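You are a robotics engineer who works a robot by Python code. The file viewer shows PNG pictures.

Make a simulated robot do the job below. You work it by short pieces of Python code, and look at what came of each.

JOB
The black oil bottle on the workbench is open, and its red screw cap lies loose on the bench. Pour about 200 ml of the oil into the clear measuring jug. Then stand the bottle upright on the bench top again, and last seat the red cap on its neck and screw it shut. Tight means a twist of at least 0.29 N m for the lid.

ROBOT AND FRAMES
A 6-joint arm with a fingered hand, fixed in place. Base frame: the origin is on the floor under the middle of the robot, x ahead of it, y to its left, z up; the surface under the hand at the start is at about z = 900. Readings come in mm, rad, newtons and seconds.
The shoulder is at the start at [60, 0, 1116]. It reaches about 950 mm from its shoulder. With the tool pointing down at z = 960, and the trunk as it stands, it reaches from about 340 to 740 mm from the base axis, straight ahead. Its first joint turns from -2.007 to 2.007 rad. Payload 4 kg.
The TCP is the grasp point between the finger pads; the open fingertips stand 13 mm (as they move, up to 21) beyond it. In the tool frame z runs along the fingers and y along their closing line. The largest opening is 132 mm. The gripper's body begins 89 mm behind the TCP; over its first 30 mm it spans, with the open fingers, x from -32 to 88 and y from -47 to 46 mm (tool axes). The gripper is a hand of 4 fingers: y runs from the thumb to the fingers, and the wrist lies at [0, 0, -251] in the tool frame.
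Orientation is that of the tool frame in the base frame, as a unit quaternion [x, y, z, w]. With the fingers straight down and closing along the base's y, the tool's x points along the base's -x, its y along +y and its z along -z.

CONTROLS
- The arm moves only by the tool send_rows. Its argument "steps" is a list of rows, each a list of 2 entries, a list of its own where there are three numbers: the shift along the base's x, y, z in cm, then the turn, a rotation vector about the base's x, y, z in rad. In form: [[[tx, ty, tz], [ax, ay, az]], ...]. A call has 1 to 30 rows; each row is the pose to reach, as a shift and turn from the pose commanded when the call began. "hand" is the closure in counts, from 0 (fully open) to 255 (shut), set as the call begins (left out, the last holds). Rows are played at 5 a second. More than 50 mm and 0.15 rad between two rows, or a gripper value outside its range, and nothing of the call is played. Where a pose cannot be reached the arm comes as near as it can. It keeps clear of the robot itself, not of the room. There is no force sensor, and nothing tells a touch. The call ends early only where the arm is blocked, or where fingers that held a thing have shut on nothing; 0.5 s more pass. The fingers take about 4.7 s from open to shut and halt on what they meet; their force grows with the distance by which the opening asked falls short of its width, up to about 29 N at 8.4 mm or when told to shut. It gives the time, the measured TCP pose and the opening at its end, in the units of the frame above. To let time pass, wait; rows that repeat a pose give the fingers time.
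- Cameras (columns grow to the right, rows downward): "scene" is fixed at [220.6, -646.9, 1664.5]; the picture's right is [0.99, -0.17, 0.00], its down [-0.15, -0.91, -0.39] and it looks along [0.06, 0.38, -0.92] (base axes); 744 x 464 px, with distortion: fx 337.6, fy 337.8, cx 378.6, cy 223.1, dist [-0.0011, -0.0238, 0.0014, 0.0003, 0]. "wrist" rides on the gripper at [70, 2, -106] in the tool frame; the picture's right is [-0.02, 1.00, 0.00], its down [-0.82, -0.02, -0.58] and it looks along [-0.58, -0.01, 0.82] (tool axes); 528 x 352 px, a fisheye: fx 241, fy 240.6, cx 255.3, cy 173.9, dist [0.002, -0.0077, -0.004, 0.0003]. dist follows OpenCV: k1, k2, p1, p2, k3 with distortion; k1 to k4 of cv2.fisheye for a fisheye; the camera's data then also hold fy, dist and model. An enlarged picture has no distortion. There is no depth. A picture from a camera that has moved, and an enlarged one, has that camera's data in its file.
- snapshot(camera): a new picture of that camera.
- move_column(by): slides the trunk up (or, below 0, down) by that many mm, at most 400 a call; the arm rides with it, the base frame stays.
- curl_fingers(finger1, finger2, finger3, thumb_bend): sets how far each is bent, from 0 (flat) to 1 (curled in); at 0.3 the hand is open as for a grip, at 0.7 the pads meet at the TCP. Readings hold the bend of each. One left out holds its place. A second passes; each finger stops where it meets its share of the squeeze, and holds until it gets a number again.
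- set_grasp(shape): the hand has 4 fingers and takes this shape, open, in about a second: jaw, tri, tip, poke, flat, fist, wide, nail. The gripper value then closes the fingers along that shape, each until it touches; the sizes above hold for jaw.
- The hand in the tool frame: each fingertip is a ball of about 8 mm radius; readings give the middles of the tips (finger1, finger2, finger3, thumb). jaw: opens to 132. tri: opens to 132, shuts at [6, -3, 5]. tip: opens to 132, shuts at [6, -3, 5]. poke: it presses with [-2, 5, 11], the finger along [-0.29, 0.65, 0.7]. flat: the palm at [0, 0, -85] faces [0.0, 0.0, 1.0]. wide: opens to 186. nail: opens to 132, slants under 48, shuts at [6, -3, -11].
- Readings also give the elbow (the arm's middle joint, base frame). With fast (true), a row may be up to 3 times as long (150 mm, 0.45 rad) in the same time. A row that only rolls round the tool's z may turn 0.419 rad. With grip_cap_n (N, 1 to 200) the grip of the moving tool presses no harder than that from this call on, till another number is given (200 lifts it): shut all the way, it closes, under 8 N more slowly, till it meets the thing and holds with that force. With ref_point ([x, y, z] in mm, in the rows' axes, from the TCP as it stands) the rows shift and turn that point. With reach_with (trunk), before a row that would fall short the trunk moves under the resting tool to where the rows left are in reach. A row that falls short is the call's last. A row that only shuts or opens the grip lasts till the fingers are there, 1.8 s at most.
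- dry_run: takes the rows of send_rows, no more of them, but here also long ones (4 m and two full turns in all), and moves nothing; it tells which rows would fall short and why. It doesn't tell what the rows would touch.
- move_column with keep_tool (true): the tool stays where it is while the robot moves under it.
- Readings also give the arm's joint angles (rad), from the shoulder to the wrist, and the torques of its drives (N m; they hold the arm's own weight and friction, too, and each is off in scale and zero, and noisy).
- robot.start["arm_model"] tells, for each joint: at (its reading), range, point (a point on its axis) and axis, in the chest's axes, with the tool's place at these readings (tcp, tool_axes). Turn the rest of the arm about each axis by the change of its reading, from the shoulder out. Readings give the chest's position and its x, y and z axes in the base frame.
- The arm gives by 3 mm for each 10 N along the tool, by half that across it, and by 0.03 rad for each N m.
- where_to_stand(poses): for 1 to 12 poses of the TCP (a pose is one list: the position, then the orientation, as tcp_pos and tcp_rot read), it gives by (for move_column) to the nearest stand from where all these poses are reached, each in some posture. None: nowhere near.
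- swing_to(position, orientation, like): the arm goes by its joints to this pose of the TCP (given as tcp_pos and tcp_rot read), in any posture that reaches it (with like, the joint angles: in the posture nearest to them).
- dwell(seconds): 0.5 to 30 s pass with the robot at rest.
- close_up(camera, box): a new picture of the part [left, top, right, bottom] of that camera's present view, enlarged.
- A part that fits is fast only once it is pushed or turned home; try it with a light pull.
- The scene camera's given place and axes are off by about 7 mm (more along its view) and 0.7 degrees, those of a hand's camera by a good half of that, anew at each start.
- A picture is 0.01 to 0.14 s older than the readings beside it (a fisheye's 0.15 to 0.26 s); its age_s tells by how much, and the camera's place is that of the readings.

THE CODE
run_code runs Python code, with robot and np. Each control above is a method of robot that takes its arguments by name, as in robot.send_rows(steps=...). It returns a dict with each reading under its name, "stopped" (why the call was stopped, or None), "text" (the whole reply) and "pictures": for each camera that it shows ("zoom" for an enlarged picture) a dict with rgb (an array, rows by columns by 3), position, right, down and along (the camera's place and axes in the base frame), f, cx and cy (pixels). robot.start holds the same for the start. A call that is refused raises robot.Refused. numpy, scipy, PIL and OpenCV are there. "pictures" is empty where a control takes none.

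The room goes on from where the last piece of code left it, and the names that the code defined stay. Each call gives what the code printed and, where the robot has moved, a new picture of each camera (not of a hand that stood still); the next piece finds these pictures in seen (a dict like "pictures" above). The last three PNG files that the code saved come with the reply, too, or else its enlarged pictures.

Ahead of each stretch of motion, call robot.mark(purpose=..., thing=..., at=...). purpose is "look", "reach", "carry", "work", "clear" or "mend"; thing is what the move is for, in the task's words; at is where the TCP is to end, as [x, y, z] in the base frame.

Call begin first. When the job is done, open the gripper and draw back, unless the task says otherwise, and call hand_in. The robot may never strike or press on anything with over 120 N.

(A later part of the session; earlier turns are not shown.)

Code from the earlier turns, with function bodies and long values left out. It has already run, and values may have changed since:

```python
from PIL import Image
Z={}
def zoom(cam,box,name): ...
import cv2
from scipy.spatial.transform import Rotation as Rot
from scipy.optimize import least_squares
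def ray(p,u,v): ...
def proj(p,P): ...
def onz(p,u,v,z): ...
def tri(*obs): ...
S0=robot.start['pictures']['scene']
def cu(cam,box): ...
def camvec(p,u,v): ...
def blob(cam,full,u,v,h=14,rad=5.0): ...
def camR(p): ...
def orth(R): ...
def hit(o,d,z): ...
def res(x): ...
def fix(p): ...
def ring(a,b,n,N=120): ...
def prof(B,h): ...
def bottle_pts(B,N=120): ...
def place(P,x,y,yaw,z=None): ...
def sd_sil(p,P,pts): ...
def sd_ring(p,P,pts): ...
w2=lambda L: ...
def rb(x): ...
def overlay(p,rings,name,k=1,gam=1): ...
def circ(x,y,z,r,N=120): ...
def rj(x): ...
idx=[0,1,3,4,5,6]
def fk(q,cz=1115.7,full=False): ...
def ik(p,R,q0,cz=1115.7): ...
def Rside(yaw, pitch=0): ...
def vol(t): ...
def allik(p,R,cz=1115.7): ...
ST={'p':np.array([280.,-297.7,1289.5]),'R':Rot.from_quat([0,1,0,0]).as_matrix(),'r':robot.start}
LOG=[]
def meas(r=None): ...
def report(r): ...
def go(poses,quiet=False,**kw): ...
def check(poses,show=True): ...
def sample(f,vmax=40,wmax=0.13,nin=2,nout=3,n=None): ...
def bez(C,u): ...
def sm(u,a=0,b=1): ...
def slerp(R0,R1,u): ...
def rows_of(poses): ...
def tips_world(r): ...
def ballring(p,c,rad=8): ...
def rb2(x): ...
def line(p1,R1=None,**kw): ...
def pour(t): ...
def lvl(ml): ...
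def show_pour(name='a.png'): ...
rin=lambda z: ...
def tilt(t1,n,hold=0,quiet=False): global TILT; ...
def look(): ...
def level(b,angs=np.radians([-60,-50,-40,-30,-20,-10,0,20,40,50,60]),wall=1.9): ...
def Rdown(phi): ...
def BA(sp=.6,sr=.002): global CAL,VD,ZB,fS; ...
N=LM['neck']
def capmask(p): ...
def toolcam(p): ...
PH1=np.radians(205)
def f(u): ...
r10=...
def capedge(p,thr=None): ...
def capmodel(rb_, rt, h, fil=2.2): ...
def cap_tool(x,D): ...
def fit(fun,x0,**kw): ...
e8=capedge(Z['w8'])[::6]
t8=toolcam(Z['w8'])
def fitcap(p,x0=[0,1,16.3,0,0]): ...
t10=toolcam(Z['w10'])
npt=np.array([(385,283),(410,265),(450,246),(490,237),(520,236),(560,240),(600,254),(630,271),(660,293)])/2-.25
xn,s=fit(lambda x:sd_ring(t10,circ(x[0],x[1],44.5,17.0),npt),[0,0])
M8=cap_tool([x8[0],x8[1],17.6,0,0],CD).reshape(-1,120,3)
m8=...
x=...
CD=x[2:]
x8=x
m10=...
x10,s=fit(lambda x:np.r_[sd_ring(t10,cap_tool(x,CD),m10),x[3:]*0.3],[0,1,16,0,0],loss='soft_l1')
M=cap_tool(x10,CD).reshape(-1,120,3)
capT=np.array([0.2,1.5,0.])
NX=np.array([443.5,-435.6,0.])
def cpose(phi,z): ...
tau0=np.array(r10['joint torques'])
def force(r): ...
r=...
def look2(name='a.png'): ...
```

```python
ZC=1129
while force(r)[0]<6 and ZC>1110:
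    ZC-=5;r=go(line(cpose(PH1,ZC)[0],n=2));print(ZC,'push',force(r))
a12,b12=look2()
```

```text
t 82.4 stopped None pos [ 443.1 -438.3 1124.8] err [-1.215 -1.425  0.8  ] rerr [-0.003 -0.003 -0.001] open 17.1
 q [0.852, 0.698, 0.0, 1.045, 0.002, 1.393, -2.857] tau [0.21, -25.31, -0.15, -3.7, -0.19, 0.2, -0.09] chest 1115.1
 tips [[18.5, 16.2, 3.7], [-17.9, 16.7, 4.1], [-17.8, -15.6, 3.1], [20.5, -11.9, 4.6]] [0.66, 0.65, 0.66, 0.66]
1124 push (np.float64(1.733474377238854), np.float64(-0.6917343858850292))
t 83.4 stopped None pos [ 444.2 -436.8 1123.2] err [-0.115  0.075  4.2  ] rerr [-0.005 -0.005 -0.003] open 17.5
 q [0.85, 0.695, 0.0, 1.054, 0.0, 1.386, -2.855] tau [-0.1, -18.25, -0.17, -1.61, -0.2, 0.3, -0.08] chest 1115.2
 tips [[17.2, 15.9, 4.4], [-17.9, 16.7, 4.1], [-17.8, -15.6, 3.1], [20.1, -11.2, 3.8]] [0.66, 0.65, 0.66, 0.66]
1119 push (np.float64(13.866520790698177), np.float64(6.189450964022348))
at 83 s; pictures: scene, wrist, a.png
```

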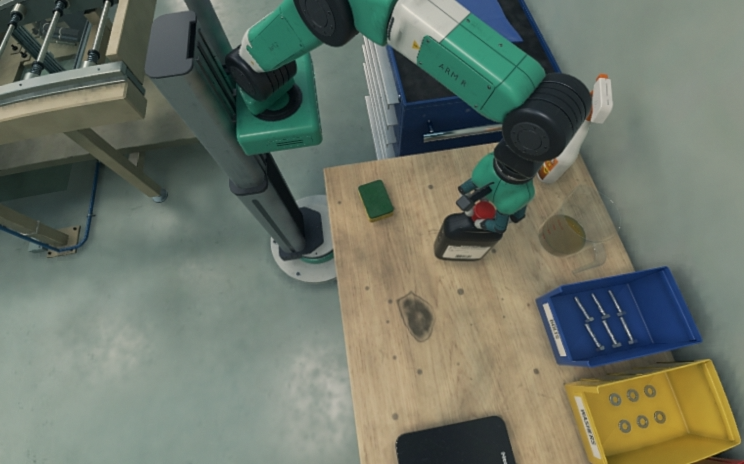

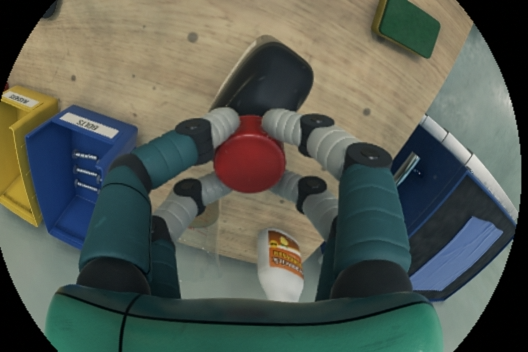

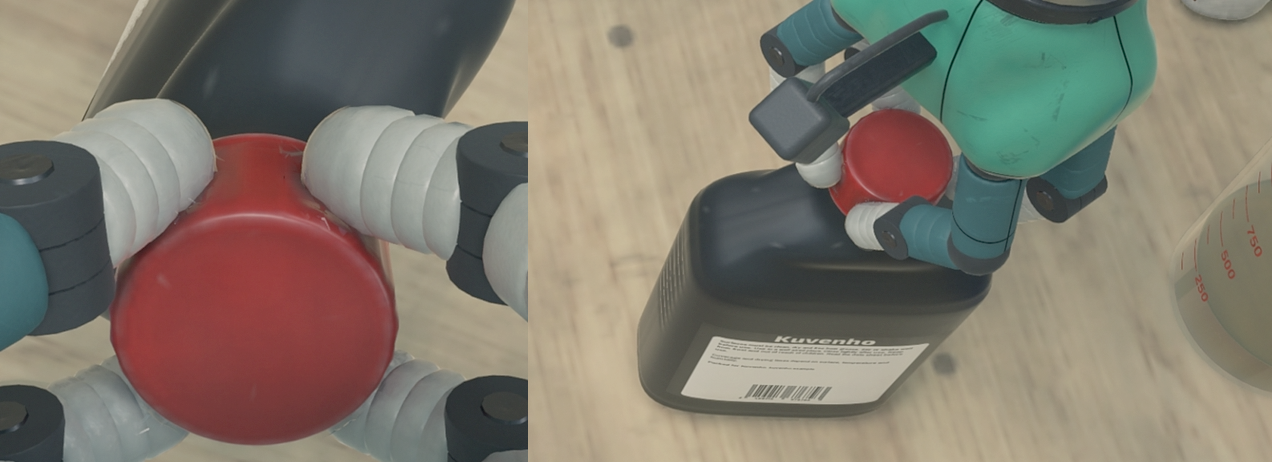

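```python
PHI=PH1
def turn(deg,dz,n):
    global PHI,ZC
    P=[cpose(PHI-np.radians(deg)*u,ZC+dz*u) for u in np.arange(1,n+1)/n]
    r=go(P);PHI-=np.radians(deg);ZC+=dz;print('turned',np.degrees(PH1-PHI),'z',ZC,'push',force(r),'twist',r['joint torques'][6]+0.075);return r
robot.mark(purpose='work',thing='screw the red cap shut',at=list(map(float,cpose(PH1,1119)[0])))
try: r=turn(160,-1.2,11)
except robot.Refused as e:
    print(e);r=turn(160,-1.2,19)
a13,b13=look2()
```

```text
t 86.1 stopped None pos [ 442.7 -436.7 1121.3] err [ 0.402 -2.019  3.5  ] rerr [-0.006 -0.002  0.003] open 17.3
 q [0.848, 0.688, 0.0, 1.075, -0.003, 1.372, -0.065] tau [0.19, -19.46, 0.0, -1.88, 0.07, 0.84, -0.07] chest 1115.1
 tips [[17.2, 15.9, 4.4], [-17.9, 16.7, 4.1], [-17.8, -15.6, 3.1], [20.1, -11.2, 3.8]] [0.66, 0.65, 0.66, 0.66]
turned 160.0 z 1117.8 push (np.float64(11.832129232943656), np.float64(5.305152938441354)) twist 0.0049999999999999906
at 86 s; pictures: scene, wrist, a.png
```

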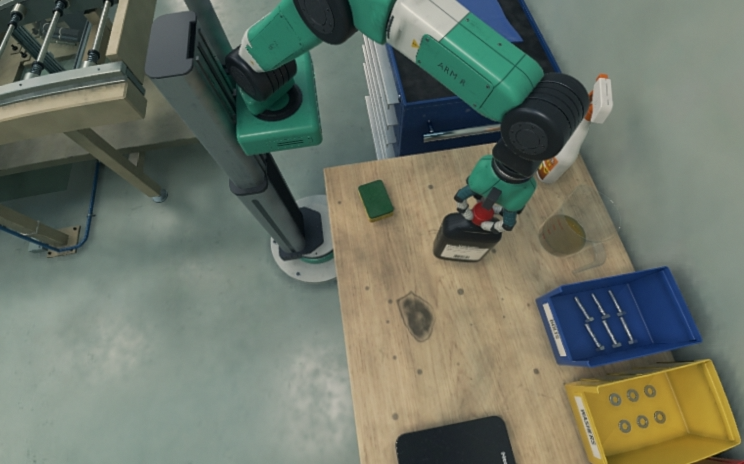

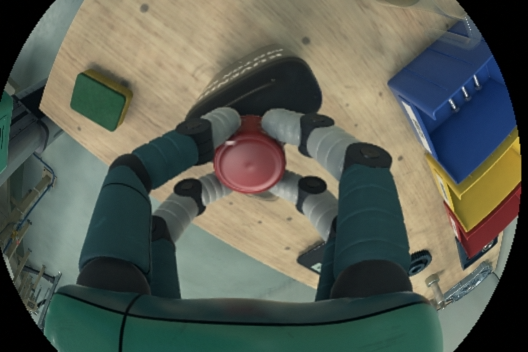

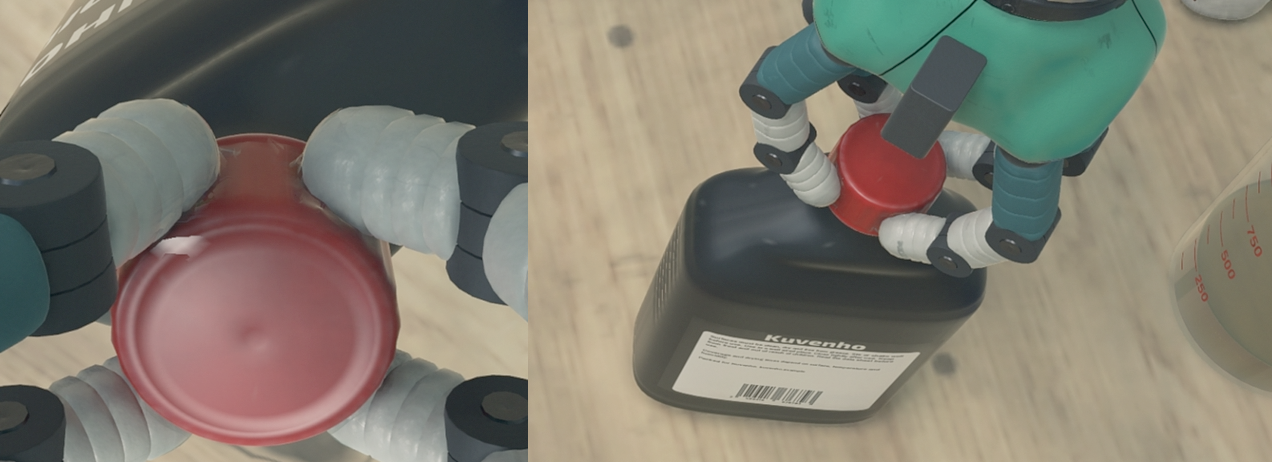

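```python
r=turn(80,-2.7,7)
a14,b14=look2()
```

```text
t 87.9 stopped None pos [ 443.  -435.3 1119.7] err [-1.197 -1.043  4.6  ] rerr [-0.009 -0.001  0.003] open 17.3
 q [0.846, 0.691, 0.0, 1.072, -0.005, 1.37, 1.332] tau [-2.18, -16.35, 0.07, -1.23, 0.39, 0.38, -0.03] chest 1115.8
 tips [[17.2, 15.9, 4.4], [-17.9, 16.7, 4.1], [-17.8, -15.6, 3.1], [20.1, -11.2, 3.8]] [0.66, 0.65, 0.66, 0.66]
turned 239.99999999999997 z 1115.1 push (np.float64(17.157323401530373), np.float64(7.435118827052586)) twist 0.045
at 88 s; pictures: scene, wrist, a.png
```

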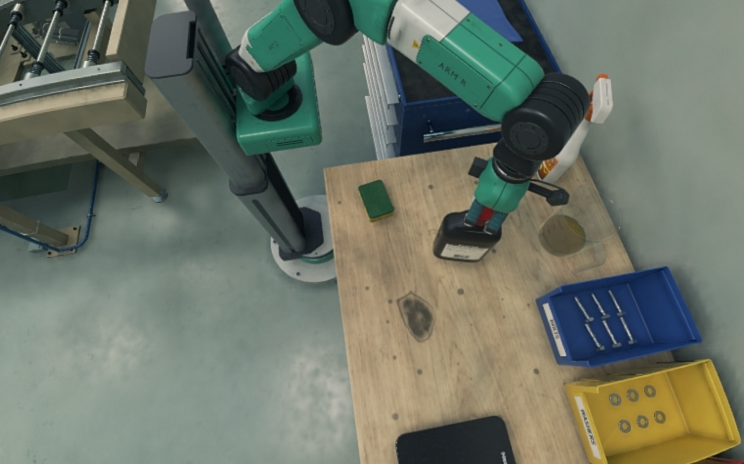

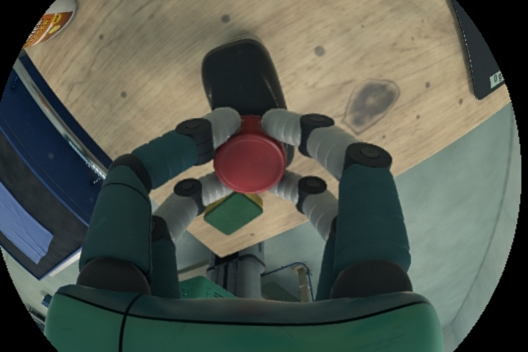

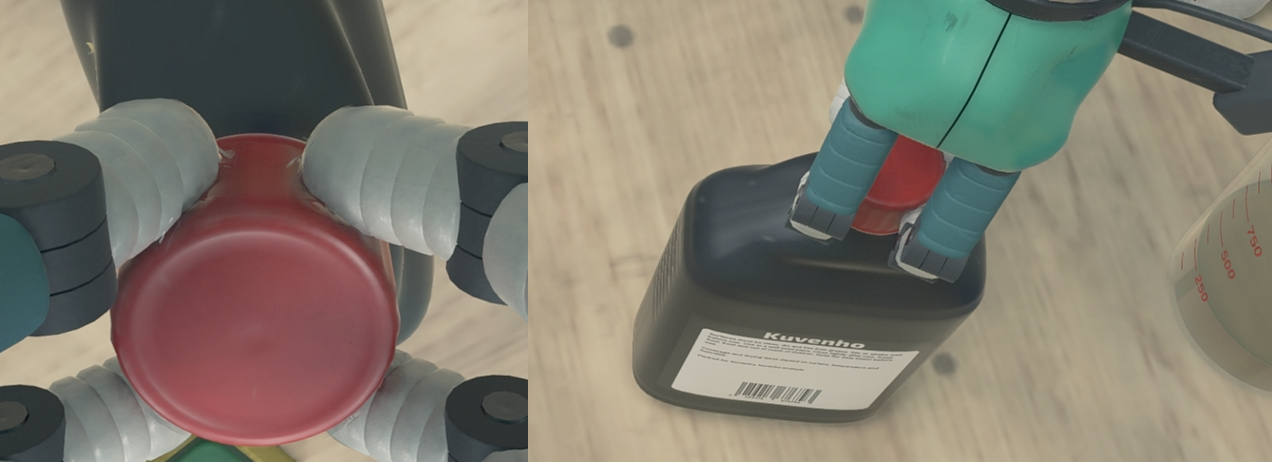

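```python
NX=NX+[-0.8,-0.8,0]
r=turn(45,-0.6,4)
a15,b15=look2('a.png')
if r['joint torques'][6]+0.075<0.15:
    r=turn(45,-0.6,4)
    a16,b16=look2('b.png')
```

```text
t 89.1 stopped None pos [ 444.3 -436.5 1120.2] err [ 0.158 -0.557  5.7  ] rerr [-0.009  0.005  0.01 ] open 17.3
 q [0.846, 0.698, 0.0, 1.061, -0.009, 1.379, 2.112] tau [0.34, -16.01, -0.02, -0.46, 0.19, -0.13, 0.12] chest 1115.8
 tips [[17.2, 15.9, 4.4], [-17.9, 16.7, 4.1], [-17.8, -15.6, 3.1], [20.3, -11.4, 2.4]] [0.66, 0.65, 0.66, 0.66]
turned 285.0 z 1114.5 push (np.float64(17.719350706012676), np.float64(10.00694871425025)) twist 0.195
at 89 s; pictures: scene, wrist, a.png
```

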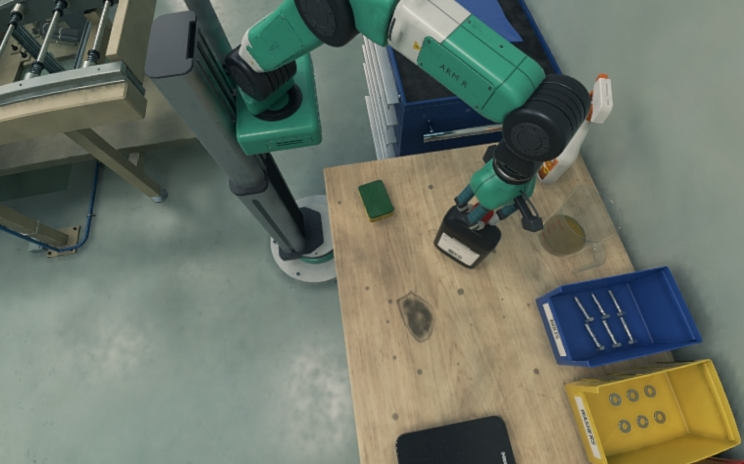

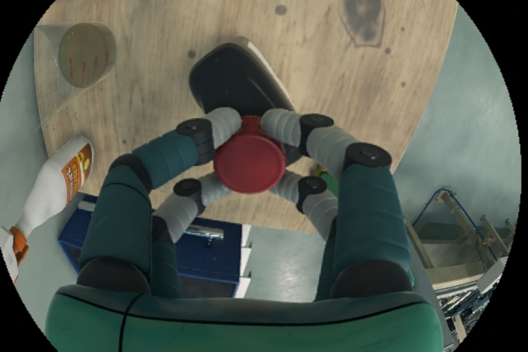

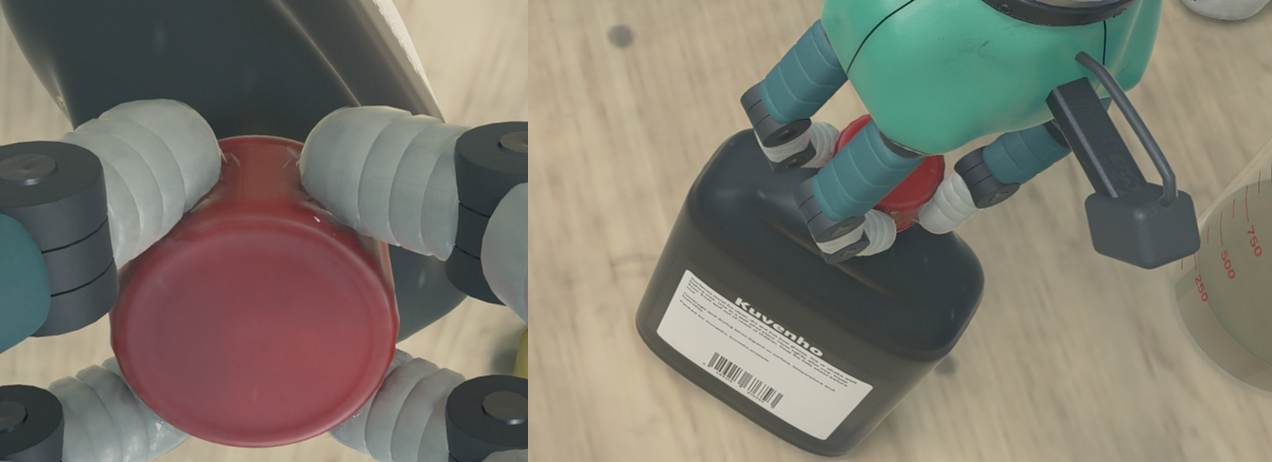

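```python
Z['w15_jug']=cu('wrist',[50,15,125,95])
def press_turn(degs,dzs):
    global PHI,ZC
    r=go([cpose(PHI-np.radians(d),ZC+z) for d,z in zip(degs,dzs)]);PHI-=np.radians(degs[-1]);ZC+=dzs[-1]
    print('turned',np.degrees(PH1-PHI),'z',ZC,'push',force(r),'twist',r['joint torques'][6]+0.075);return r
r=press_turn([0,0.5,2,5,8,11],[-2,-4,-5.5,-5.5,-5.5,-5.5])
a16,b16=look2('a.png')
```

```text
t 90.7 stopped None pos [ 444.  -436.1 1119.8] err [-0.203  0.126 10.8  ] rerr [-0.007  0.001  0.013] open 17.6
 q [0.848, 0.698, 0.0, 1.063, -0.003, 1.377, 2.3] tau [-0.88, -10.5, 0.17, 0.82, 0.1, -0.68, 0.11] chest 1115.8
 tips [[17.2, 15.9, 4.4], [-17.9, 16.7, 4.1], [-17.8, -15.6, 3.1], [20.3, -11.4, 2.4]] [0.67, 0.65, 0.66, 0.67]
turned 296.0 z 1109.0 push (np.float64(27.190979444747086), np.float64(14.236147989001994)) twist 0.185
at 91 s; pictures: scene, wrist, a.png
```

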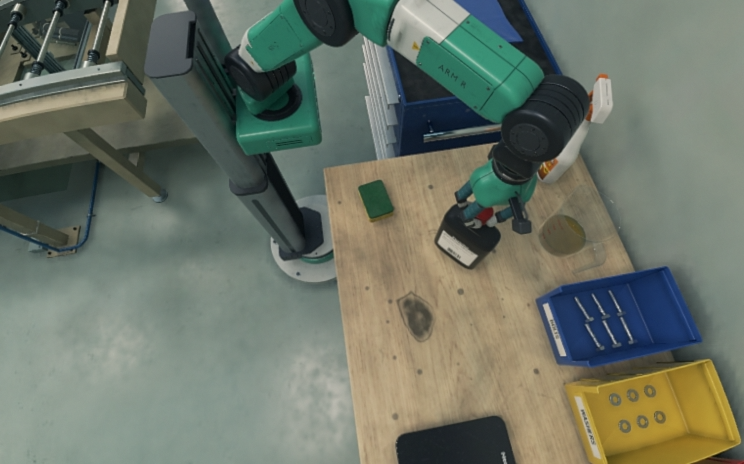

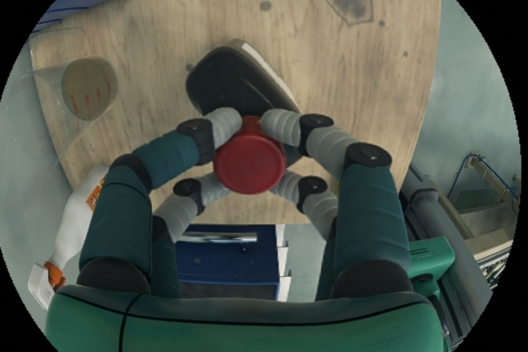

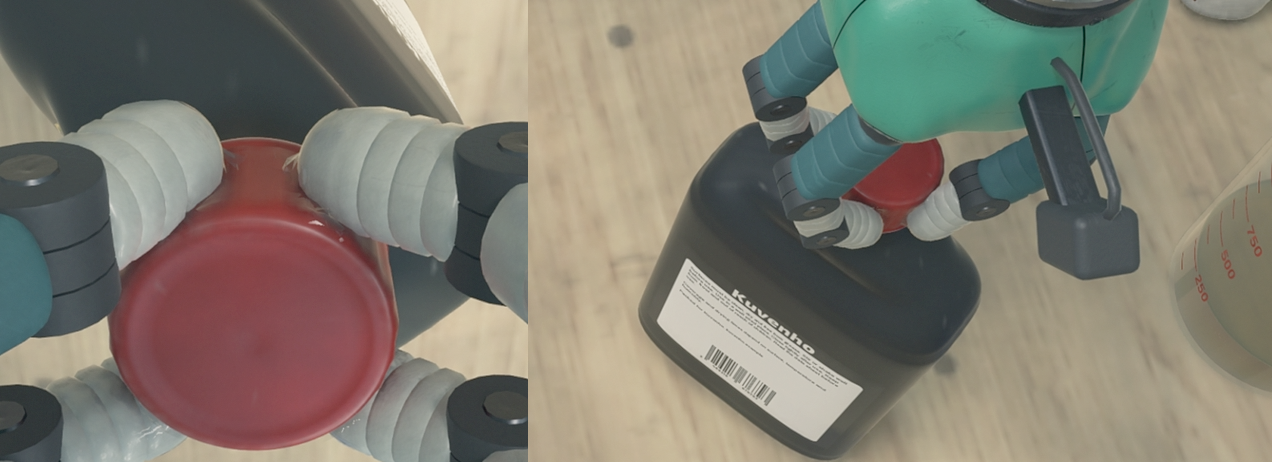

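```python
lab={'12':(b12,(708,336),(918,343),(676,395),(869,403)),'13':(b13,(702,331),(911,351),(671,390),(864,410)),'14':(b14,(701,328),(910,351),(670,388),(863,411)),'15':(b15,(686,269),(873,387),(656,333),(826,441)),'16':(b16,(687,258),(863,393),(657,323),(817,444))}
for k,(b,*c) in lab.items():
    p=fix(b);A=[onz(p,u-528,v,z) for (u,v),z in zip(c,(1000,1000,920,920))]
    print(k,[round(float(np.degrees(np.arctan2(*(A[i+1]-A[i])[1::-1]))),1) for i in (0,2)])
L_=[]
for a in (a12,a14,a15,a16):
    g=a['rgb'][215:495,100:410,1].astype(float);L_.append(np.clip(128+14*(cv2.GaussianBlur(g,(0,0),1.5)-cv2.GaussianBlur(g,(0,0),7)),0,255))
Image.fromarray(np.hstack(L_).astype(np.uint8)).save('a.png')
print([(r_['joint torques'][6]) for _,_,r_ in LOG])
Image.fromarray(Z['w15_jug']['rgb']).save('b.png')
```

```text
12 [-11.9, -12.4]
13 [-15.7, -16.1]
14 [-16.6, -17.0]
15 [-45.3, -45.0]
16 [-51.2, -50.1]
[-0.09, -0.05, -0.08, -0.04, -0.1, -0.14, -0.07, -0.08, -0.1, -0.11, -0.1, -0.07, -0.07, -0.06, -0.08, -0.03, -0.07, -0.11, -0.1, -0.04, -0.08, -0.07, -0.09, -0.08, -0.07, -0.03, 0.12, 0.11]
at 91 s; pictures: a.png, b.png
```

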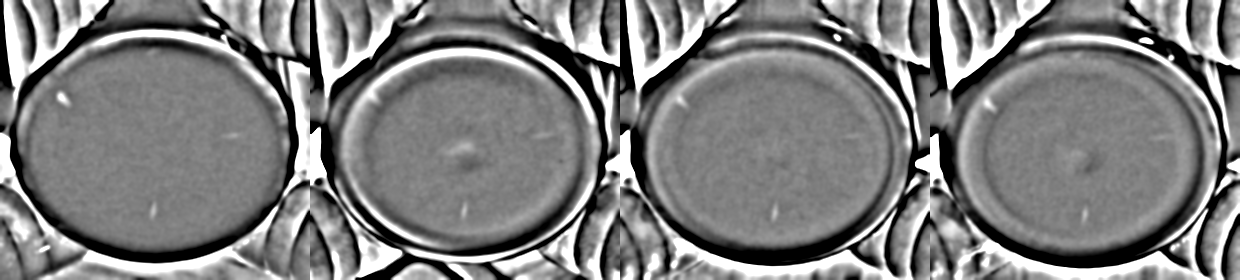

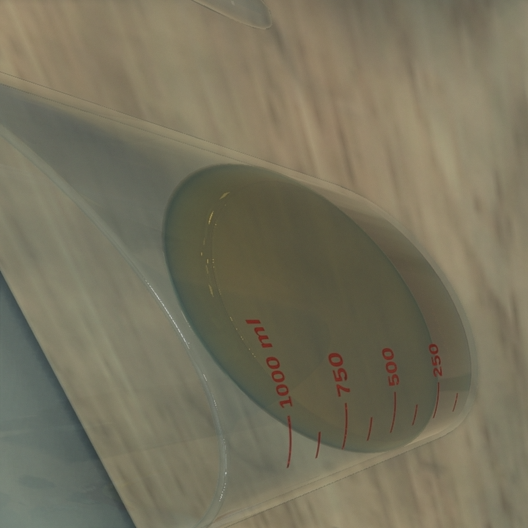

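```python
r=press_turn([0,1,3,6,10,14,18],[-3,-6,-8.5,-9.5,-9.5,-9.5,-9.5])
a17,b17=look2('a.png')
```

```text
t 92.4 stopped None pos [ 440.8 -435.1 1119.1] err [-3.383  1.599 19.6  ] rerr [-0.009 -0.004  0.021] open 18.1
 q [0.85, 0.698, 0.0, 1.07, 0.0, 1.365, 2.604] tau [0.18, 2.53, 0.21, 4.25, 0.22, -0.45, 0.34] chest 1115.7
 tips [[18.2, 13.5, 3.5], [-17.9, 16.7, 4.1], [-18.1, -17.1, 3.5], [20.3, -11.4, 2.4]] [0.67, 0.66, 0.65, 0.67]
turned 314.0 z 1099.5 push (np.float64(49.49191212524201), np.float64(25.47197486406008)) twist 0.41500000000000004
at 92 s; pictures: scene, wrist, a.png
```

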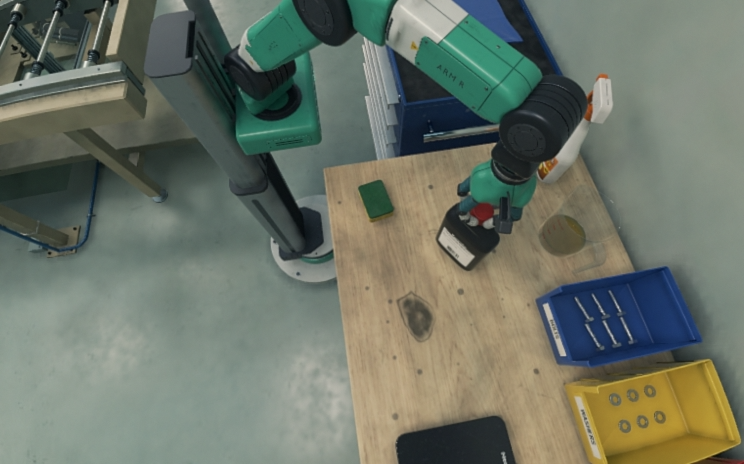

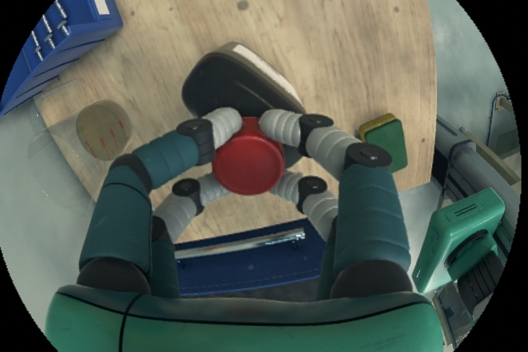

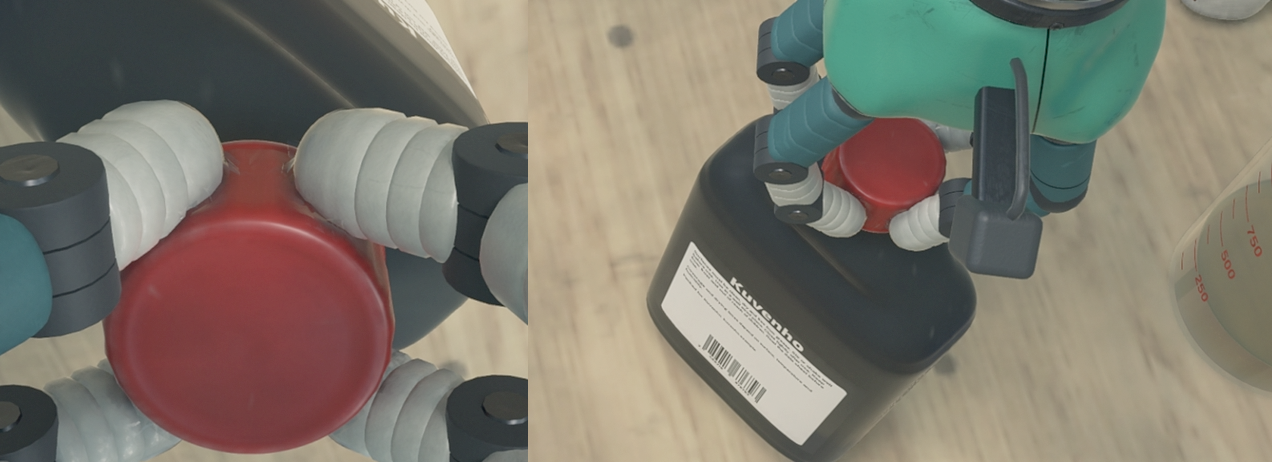

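```python
def labang(b,c):
    p=fix(b);A=[onz(p,u-528,v,z) for (u,v),z in zip(c,(1000,1000,920,920))]
    return [round(float(np.degrees(np.arctan2(*(A[i+1]-A[i])[1::-1]))),1) for i in (0,2)]
print(labang(b17,[(691,241),(847,394),(662,306),(801,446)]))
def marks(As):
    L_=[]
    for a in As:
        g=a['rgb'][215:495,100:410,1].astype(float);h=cv2.GaussianBlur(g,(0,0),1.5)-cv2.GaussianBlur(g,(0,0),7);L_.append(np.clip(128+14*h,0,255))
        h2=cv2.GaussianBlur(h,(0,0),1.5);P=[]
        for (u,v) in((60,103),(154,213)):
            s_=h2[v-9:v+10,u-8:u+9];k=np.unravel_index(s_.argmax(),s_.shape);P.append((u-8+k[1],v-9+k[0]))
        print(P,np.degrees(np.arctan2(P[1][1]-P[0][1],P[1][0]-P[0][0])))
    Image.fromarray(np.hstack(L_).astype(np.uint8)).save('m.png')
marks((a12,a15,a16,a17))
```

```text
[-58.9, -59.0]
[(np.int64(61), np.int64(97)), (np.int64(153), np.int64(211))] 51.09586154459581
[(np.int64(59), np.int64(99)), (np.int64(154), np.int64(213))] 50.19442890773481
[(np.int64(57), np.int64(103)), (np.int64(155), np.int64(214))] 48.55926682128322
[(np.int64(52), np.int64(108)), (np.int64(151), np.int64(219))] 48.27048792318357
at 92 s; pictures: m.png
```

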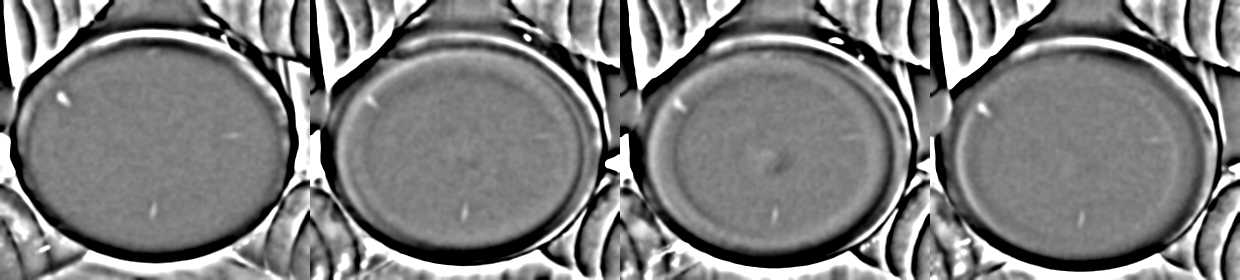

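```python
r=press_turn([1,3,6,8],[-2,-3,-3,-3])
a18,b18=look2('a.png');marks((a17,a18))
```

```text
t 93.4 stopped None pos [ 440.5 -435.  1118.8] err [-3.627  1.903 22.3  ] rerr [-0.011 -0.005  0.02 ] open 18.2
 q [0.85, 0.698, 0.0, 1.068, -0.002, 1.367, 2.744] tau [0.09, 5.55, 0.09, 4.91, 0.1, -0.3, 0.39] chest 1115.6
 tips [[18.2, 13.5, 3.5], [-17.9, 17.0, 2.7], [-18.1, -17.1, 3.5], [20.3, -11.4, 2.4]] [0.67, 0.66, 0.65, 0.67]
turned 322.0 z 1096.5 push (np.float64(54.66836566758293), np.float64(27.639805039492007)) twist 0.465
[(np.int64(52), np.int64(108)), (np.int64(151), np.int64(219))] 48.27048792318357
[(np.int64(52), np.int64(111)), (np.int64(149), np.int64(220))] 48.33385066153657
at 93 s; pictures: scene, wrist, a.png, m.png
```

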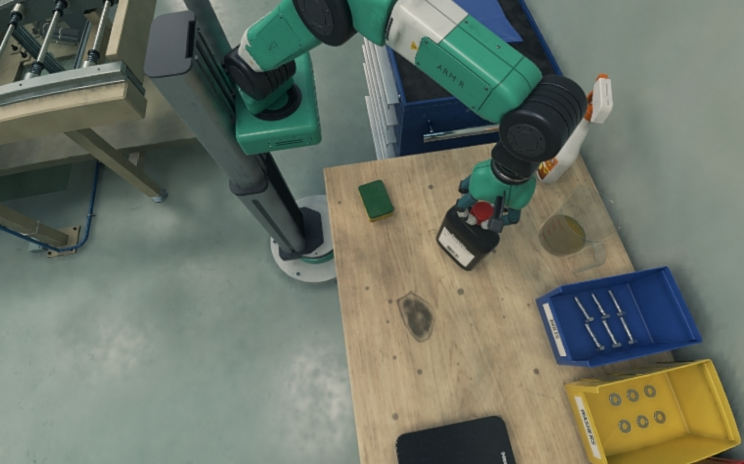

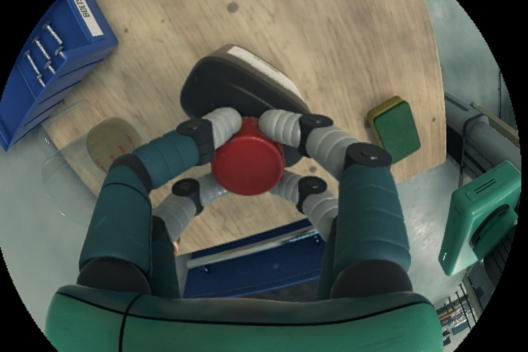

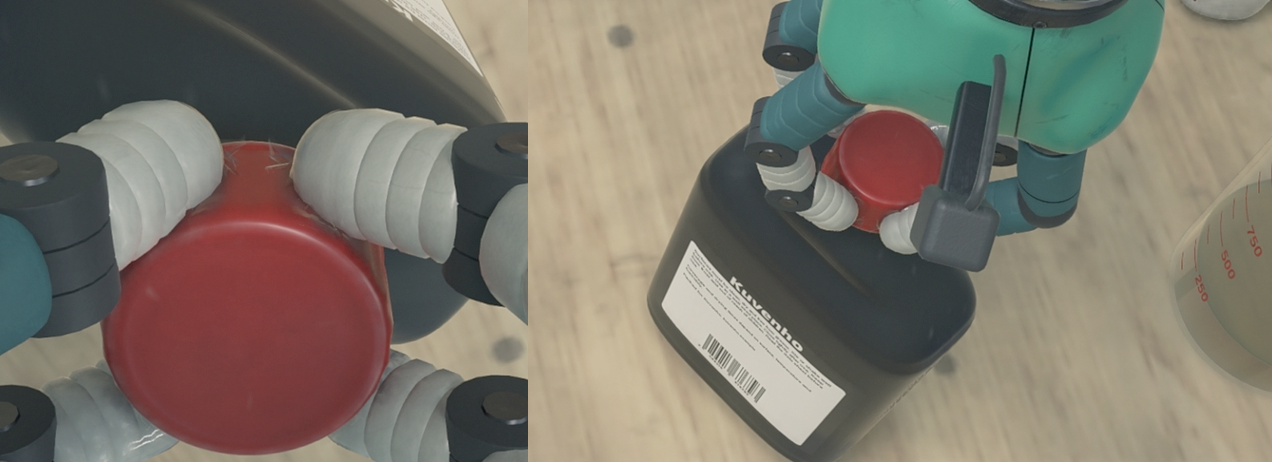

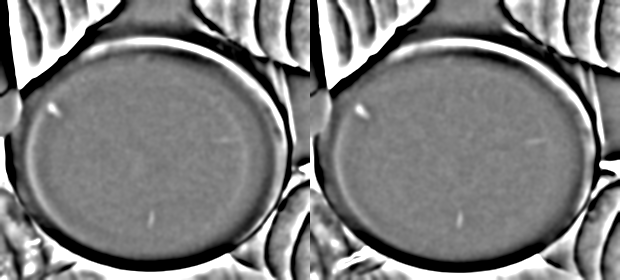

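```python
r=press_turn([3,6,9,11],[0,0,0,0])
a19,b19=look2('a.png');marks((a18,a19))
```

```text
t 94.6 stopped None pos [ 442.  -436.8 1119. ] err [-2.005  0.366 22.5  ] rerr [-0.006 -0.005  0.015] open 18.3
 q [0.852, 0.7, 0.0, 1.068, 0.0, 1.367, 2.937] tau [0.17, 5.56, 0.03, 4.91, 0.12, -0.08, 0.32] chest 1115.6
 tips [[18.2, 13.5, 3.5], [-17.9, 17.0, 2.7], [-18.1, -17.1, 3.5], [20.3, -11.4, 2.4]] [0.68, 0.66, 0.65, 0.67]
turned 333.0 z 1096.5 push (np.float64(54.68499419254977), np.float64(27.689308941628145)) twist 0.395
[(np.int64(52), np.int64(111)), (np.int64(149), np.int64(220))] 48.33385066153657
[(np.int64(52), np.int64(112)), (np.int64(149), np.int64(219))] 47.80637025178825
at 95 s; pictures: scene, wrist, a.png, m.png
```

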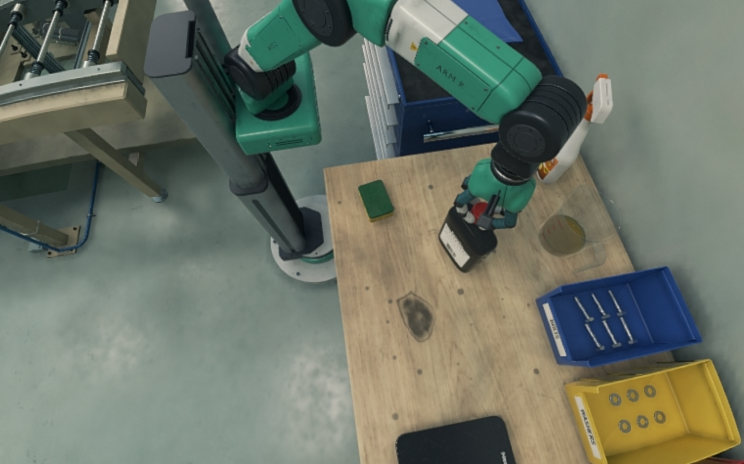

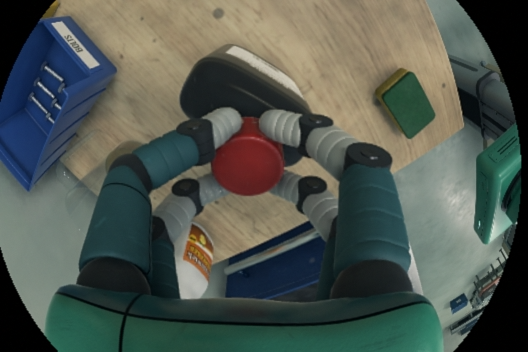

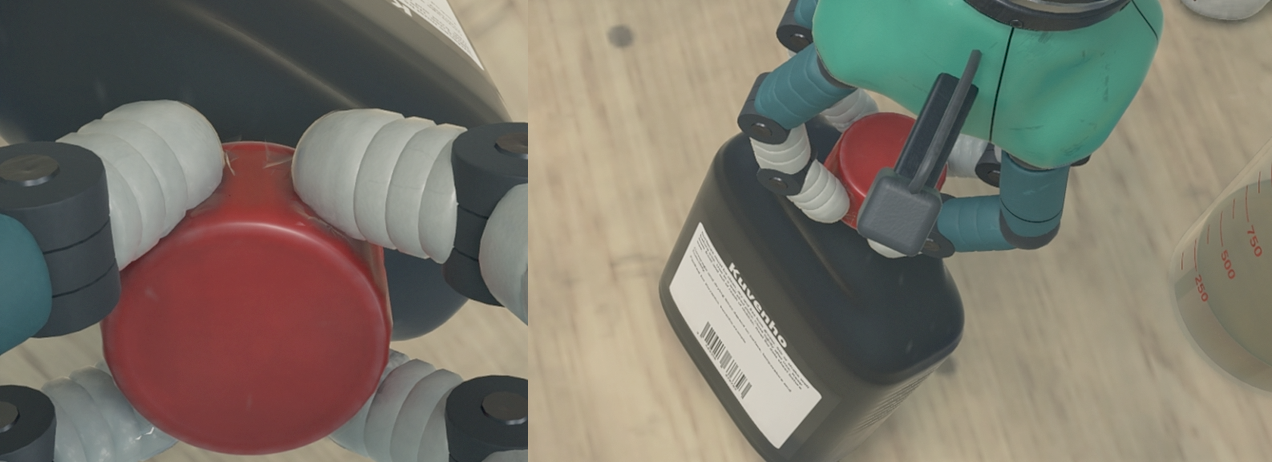

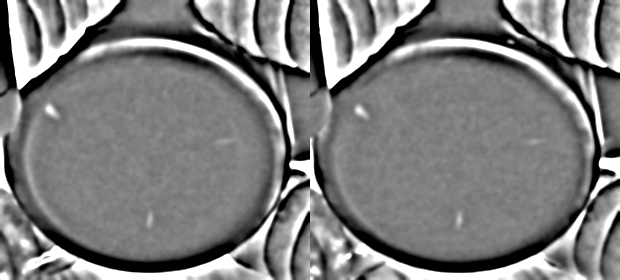

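```python
robot.mark(purpose='clear',thing='red screw cap',at=[400.,-395.,1230.])
r=go(line([443.,-436.7,1120.0],n=5))
r=go([(ST['p'],ST['R'])],hand=135)
a20,b20=look2('a.png')
```

```text
t 95.9 stopped None pos [ 443.4 -437.1 1119.5] err [ 0.4 -0.4 -0.5] rerr [0.002 0.001 0.004] open 17.6
 q [0.852, 0.702, 0.0, 1.052, 0.002, 1.389, 2.951] tau [-0.02, -27.06, 0.04, -3.63, -0.28, 0.04, -0.03] chest 1114.9
 tips [[19.6, 14.8, 3.3], [-17.3, 16.9, 3.8], [-18.1, -17.1, 3.5], [19.5, -9.9, 3.3]] [0.67, 0.65, 0.65, 0.67]
t 97.2 stopped None pos [ 443.5 -436.9 1119.8] err [ 0.5 -0.2 -0.2] rerr [-0.001 -0.003  0.002] open 62.7
 q [0.85, 0.698, 0.0, 1.058, 0.0, 1.384, 2.953] tau [-0.01, -25.34, 0.24, -3.35, -0.18, 0.18, -0.08] chest 1115.1
 tips [[18.5, 39.6, 4.7], [-17.6, 39.1, 5.0], [-17.9, -38.8, 5.2], [18.3, -38.8, 5.5]] [0.51, 0.51, 0.51, 0.51]
at 97 s; pictures: scene, wrist, a.png
```

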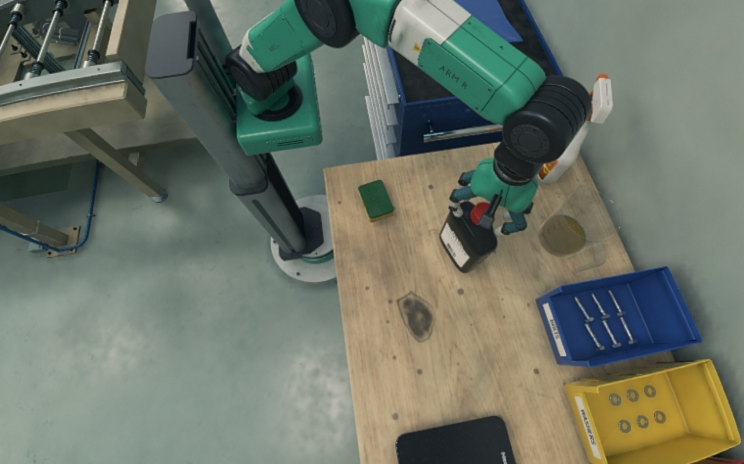

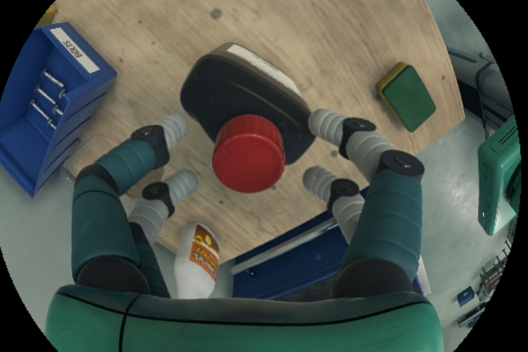

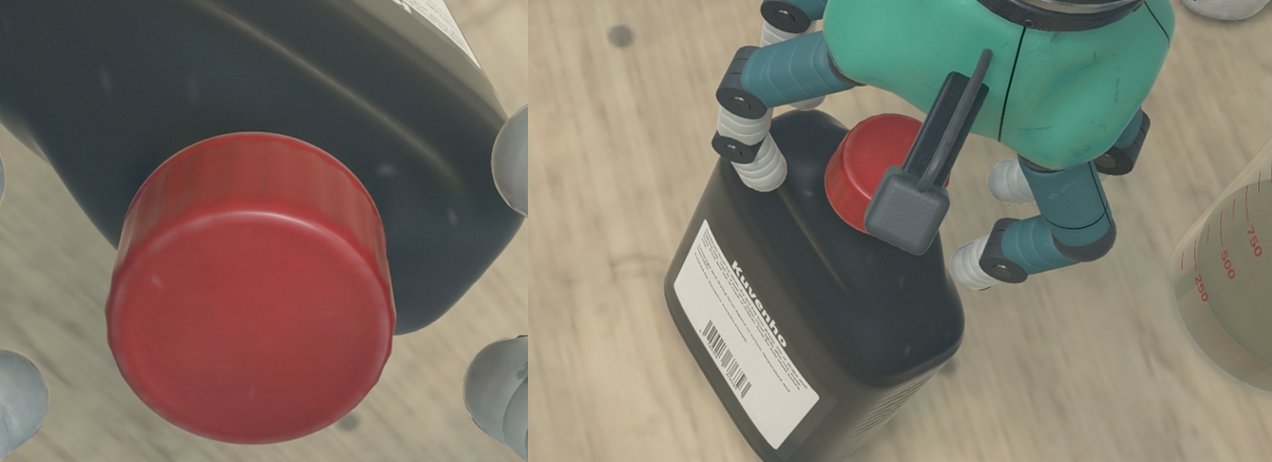

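```python
pa=ST['p'].copy();Ra=ST['R'].copy();pe=np.array([385.,-370.,1240.])
robot.mark(purpose='clear',thing='black oil bottle',at=list(map(float,pe)))
path=sample(lambda u:(bez([pa,pa+[0,0,85],pe],u),Ra),vmax=18,nin=2,nout=3);Q=check(path,False);print(len(path),Q.min(0),Q.max(0))
r=go(path,hand=0)
Image.fromarray(cu('scene',[415,160,640,300])['rgb']).resize((1488,924),Image.BICUBIC).save('a.png')
b=cu('scene',[530,212,590,262]);Image.fromarray(b['rgb']).save('b.png')
s_=robot.snapshot(camera='scene')['pictures']['scene']['rgb']
Image.fromarray(np.clip(128+2*(s_.astype(float)-S0['rgb']),0,255).astype(np.uint8)).resize((1488,928)).save('c.png')
```

```text
12 [ 0.85   0.417  0.951 -0.     1.403  2.954] [ 0.851  0.696  1.161 -0.     1.578  2.955]
t 100.0 stopped None pos [ 384.8 -369.9 1241. ] err [-0.2  0.1  1. ] rerr [-0.003 -0.004  0.002] open 131.6
 q [0.85, 0.415, 0.0, 1.168, 0.0, 1.557, 2.953] tau [0.14, -20.05, 0.14, -3.57, -0.21, 0.21, -0.12] chest 1115.1
 tips [[17.9, 73.9, 5.0], [-17.8, 73.8, 4.8], [-18.1, -73.3, 5.9], [17.9, -74.3, 5.5]] [0.3, 0.3, 0.3, 0.3]
at 100 s; pictures: scene, wrist, a.png, b.png, c.png
```

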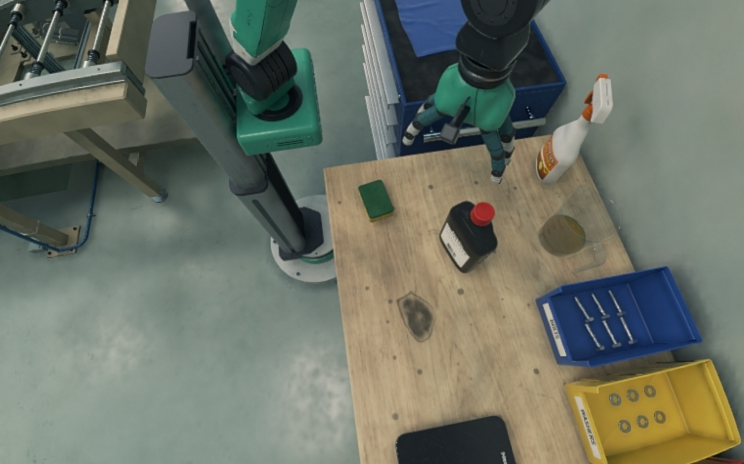

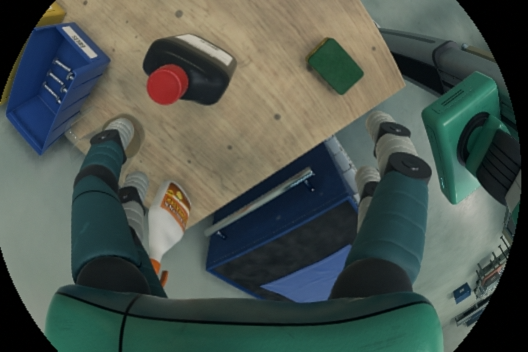

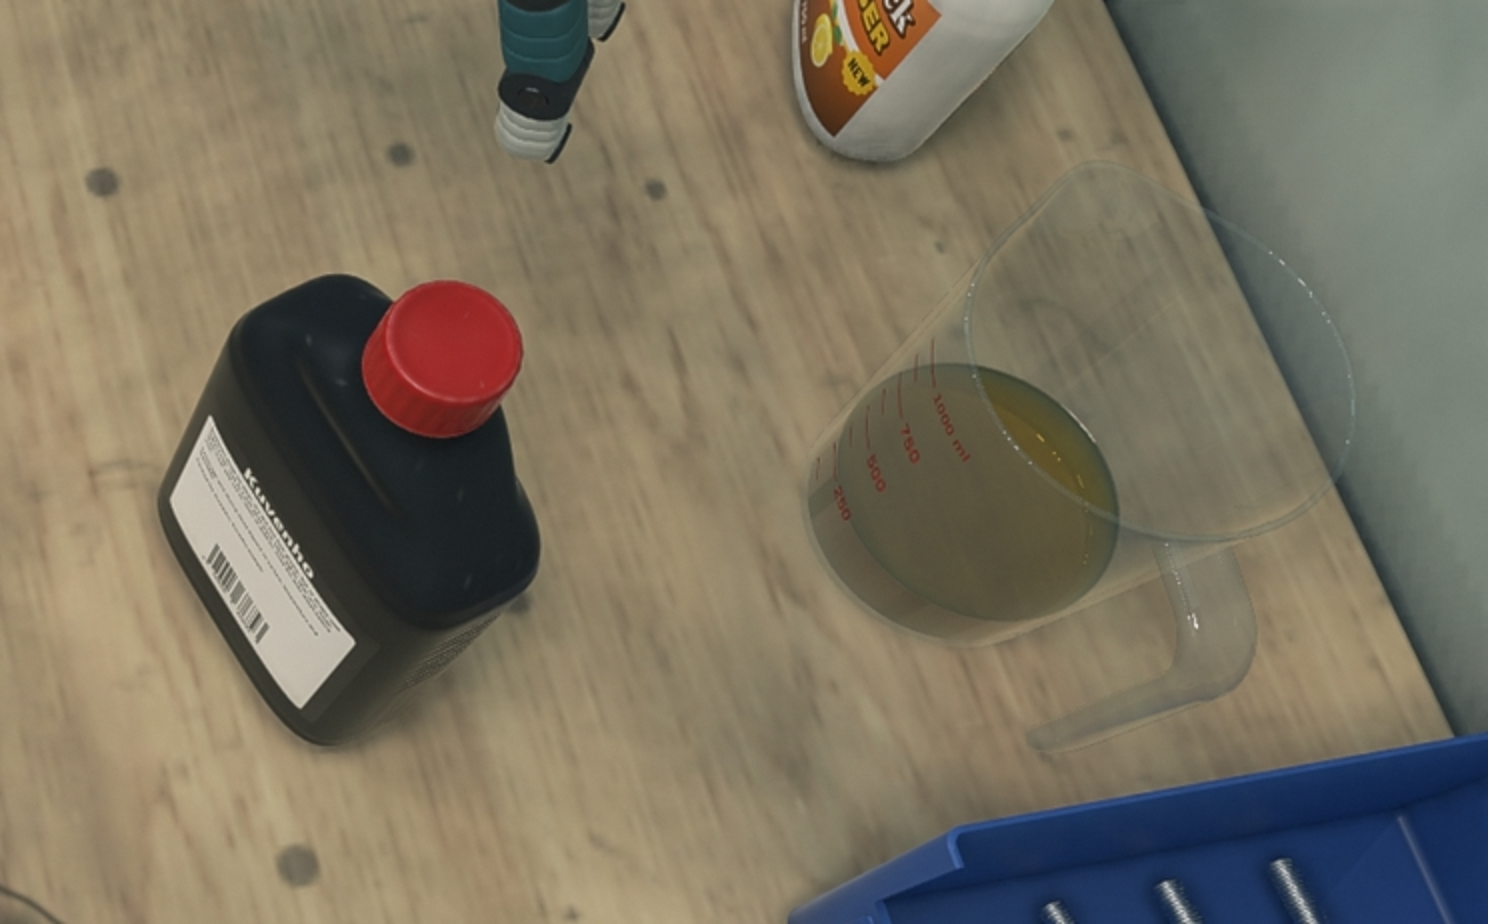

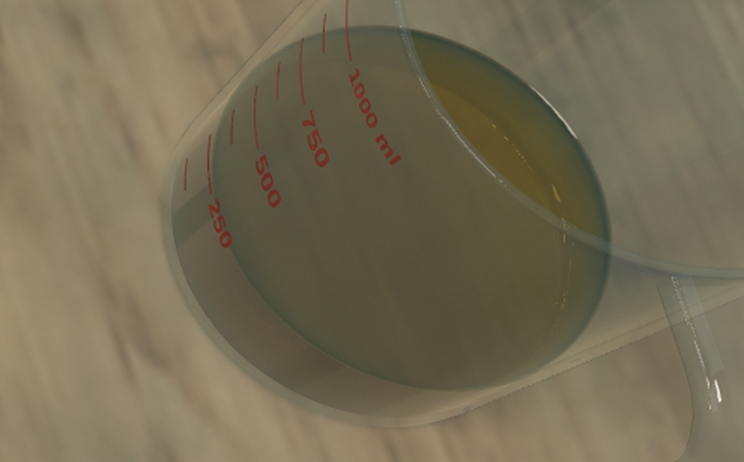

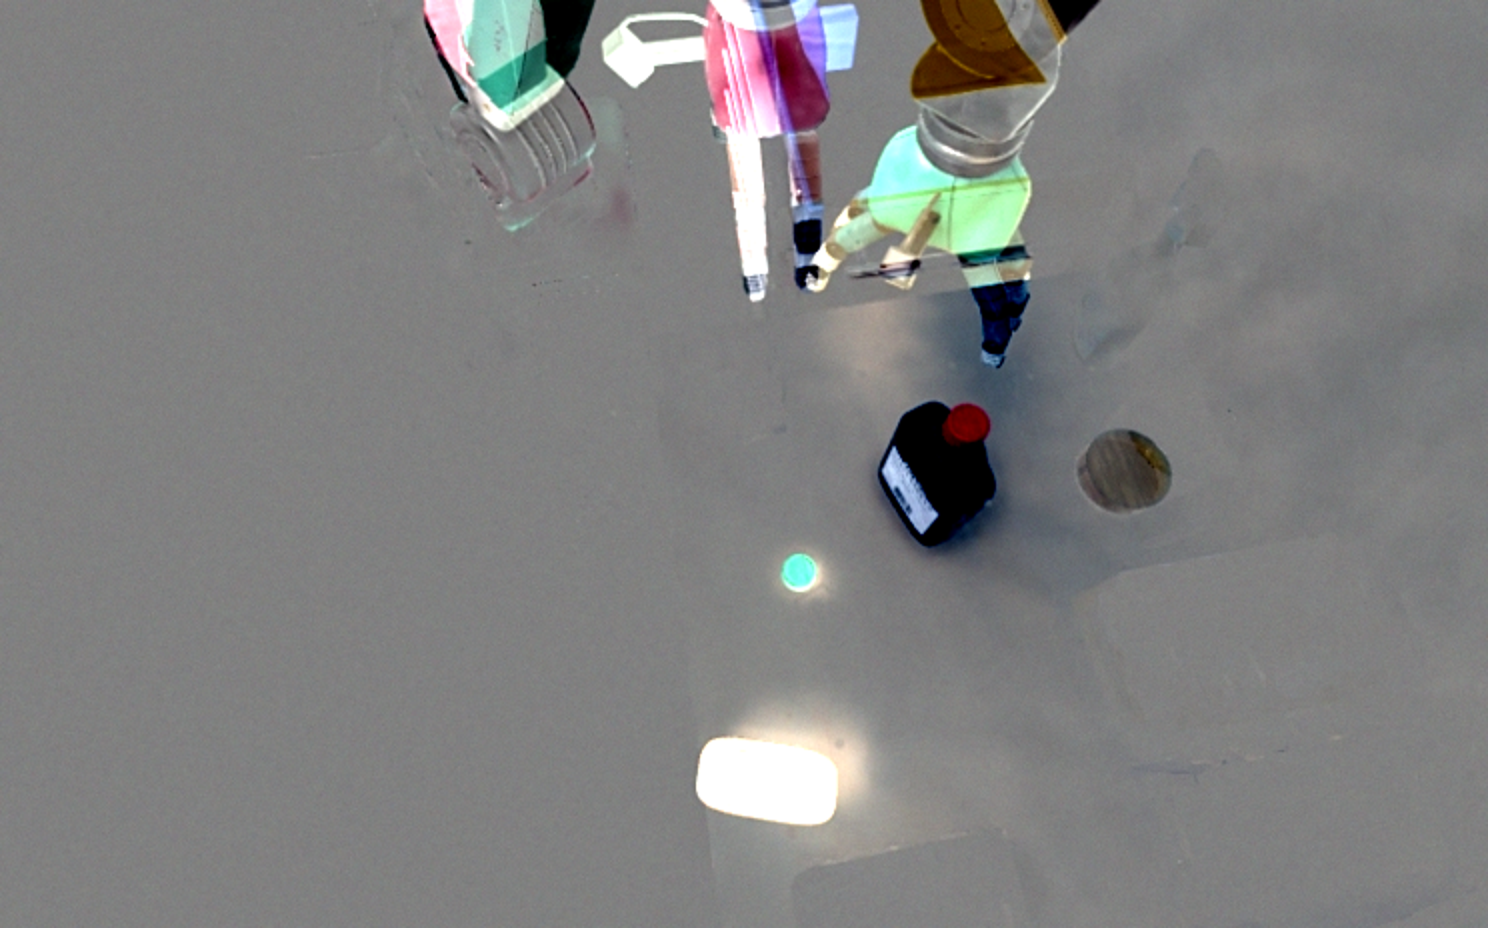

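Request:
hand_in()

```text
Handed in.
```

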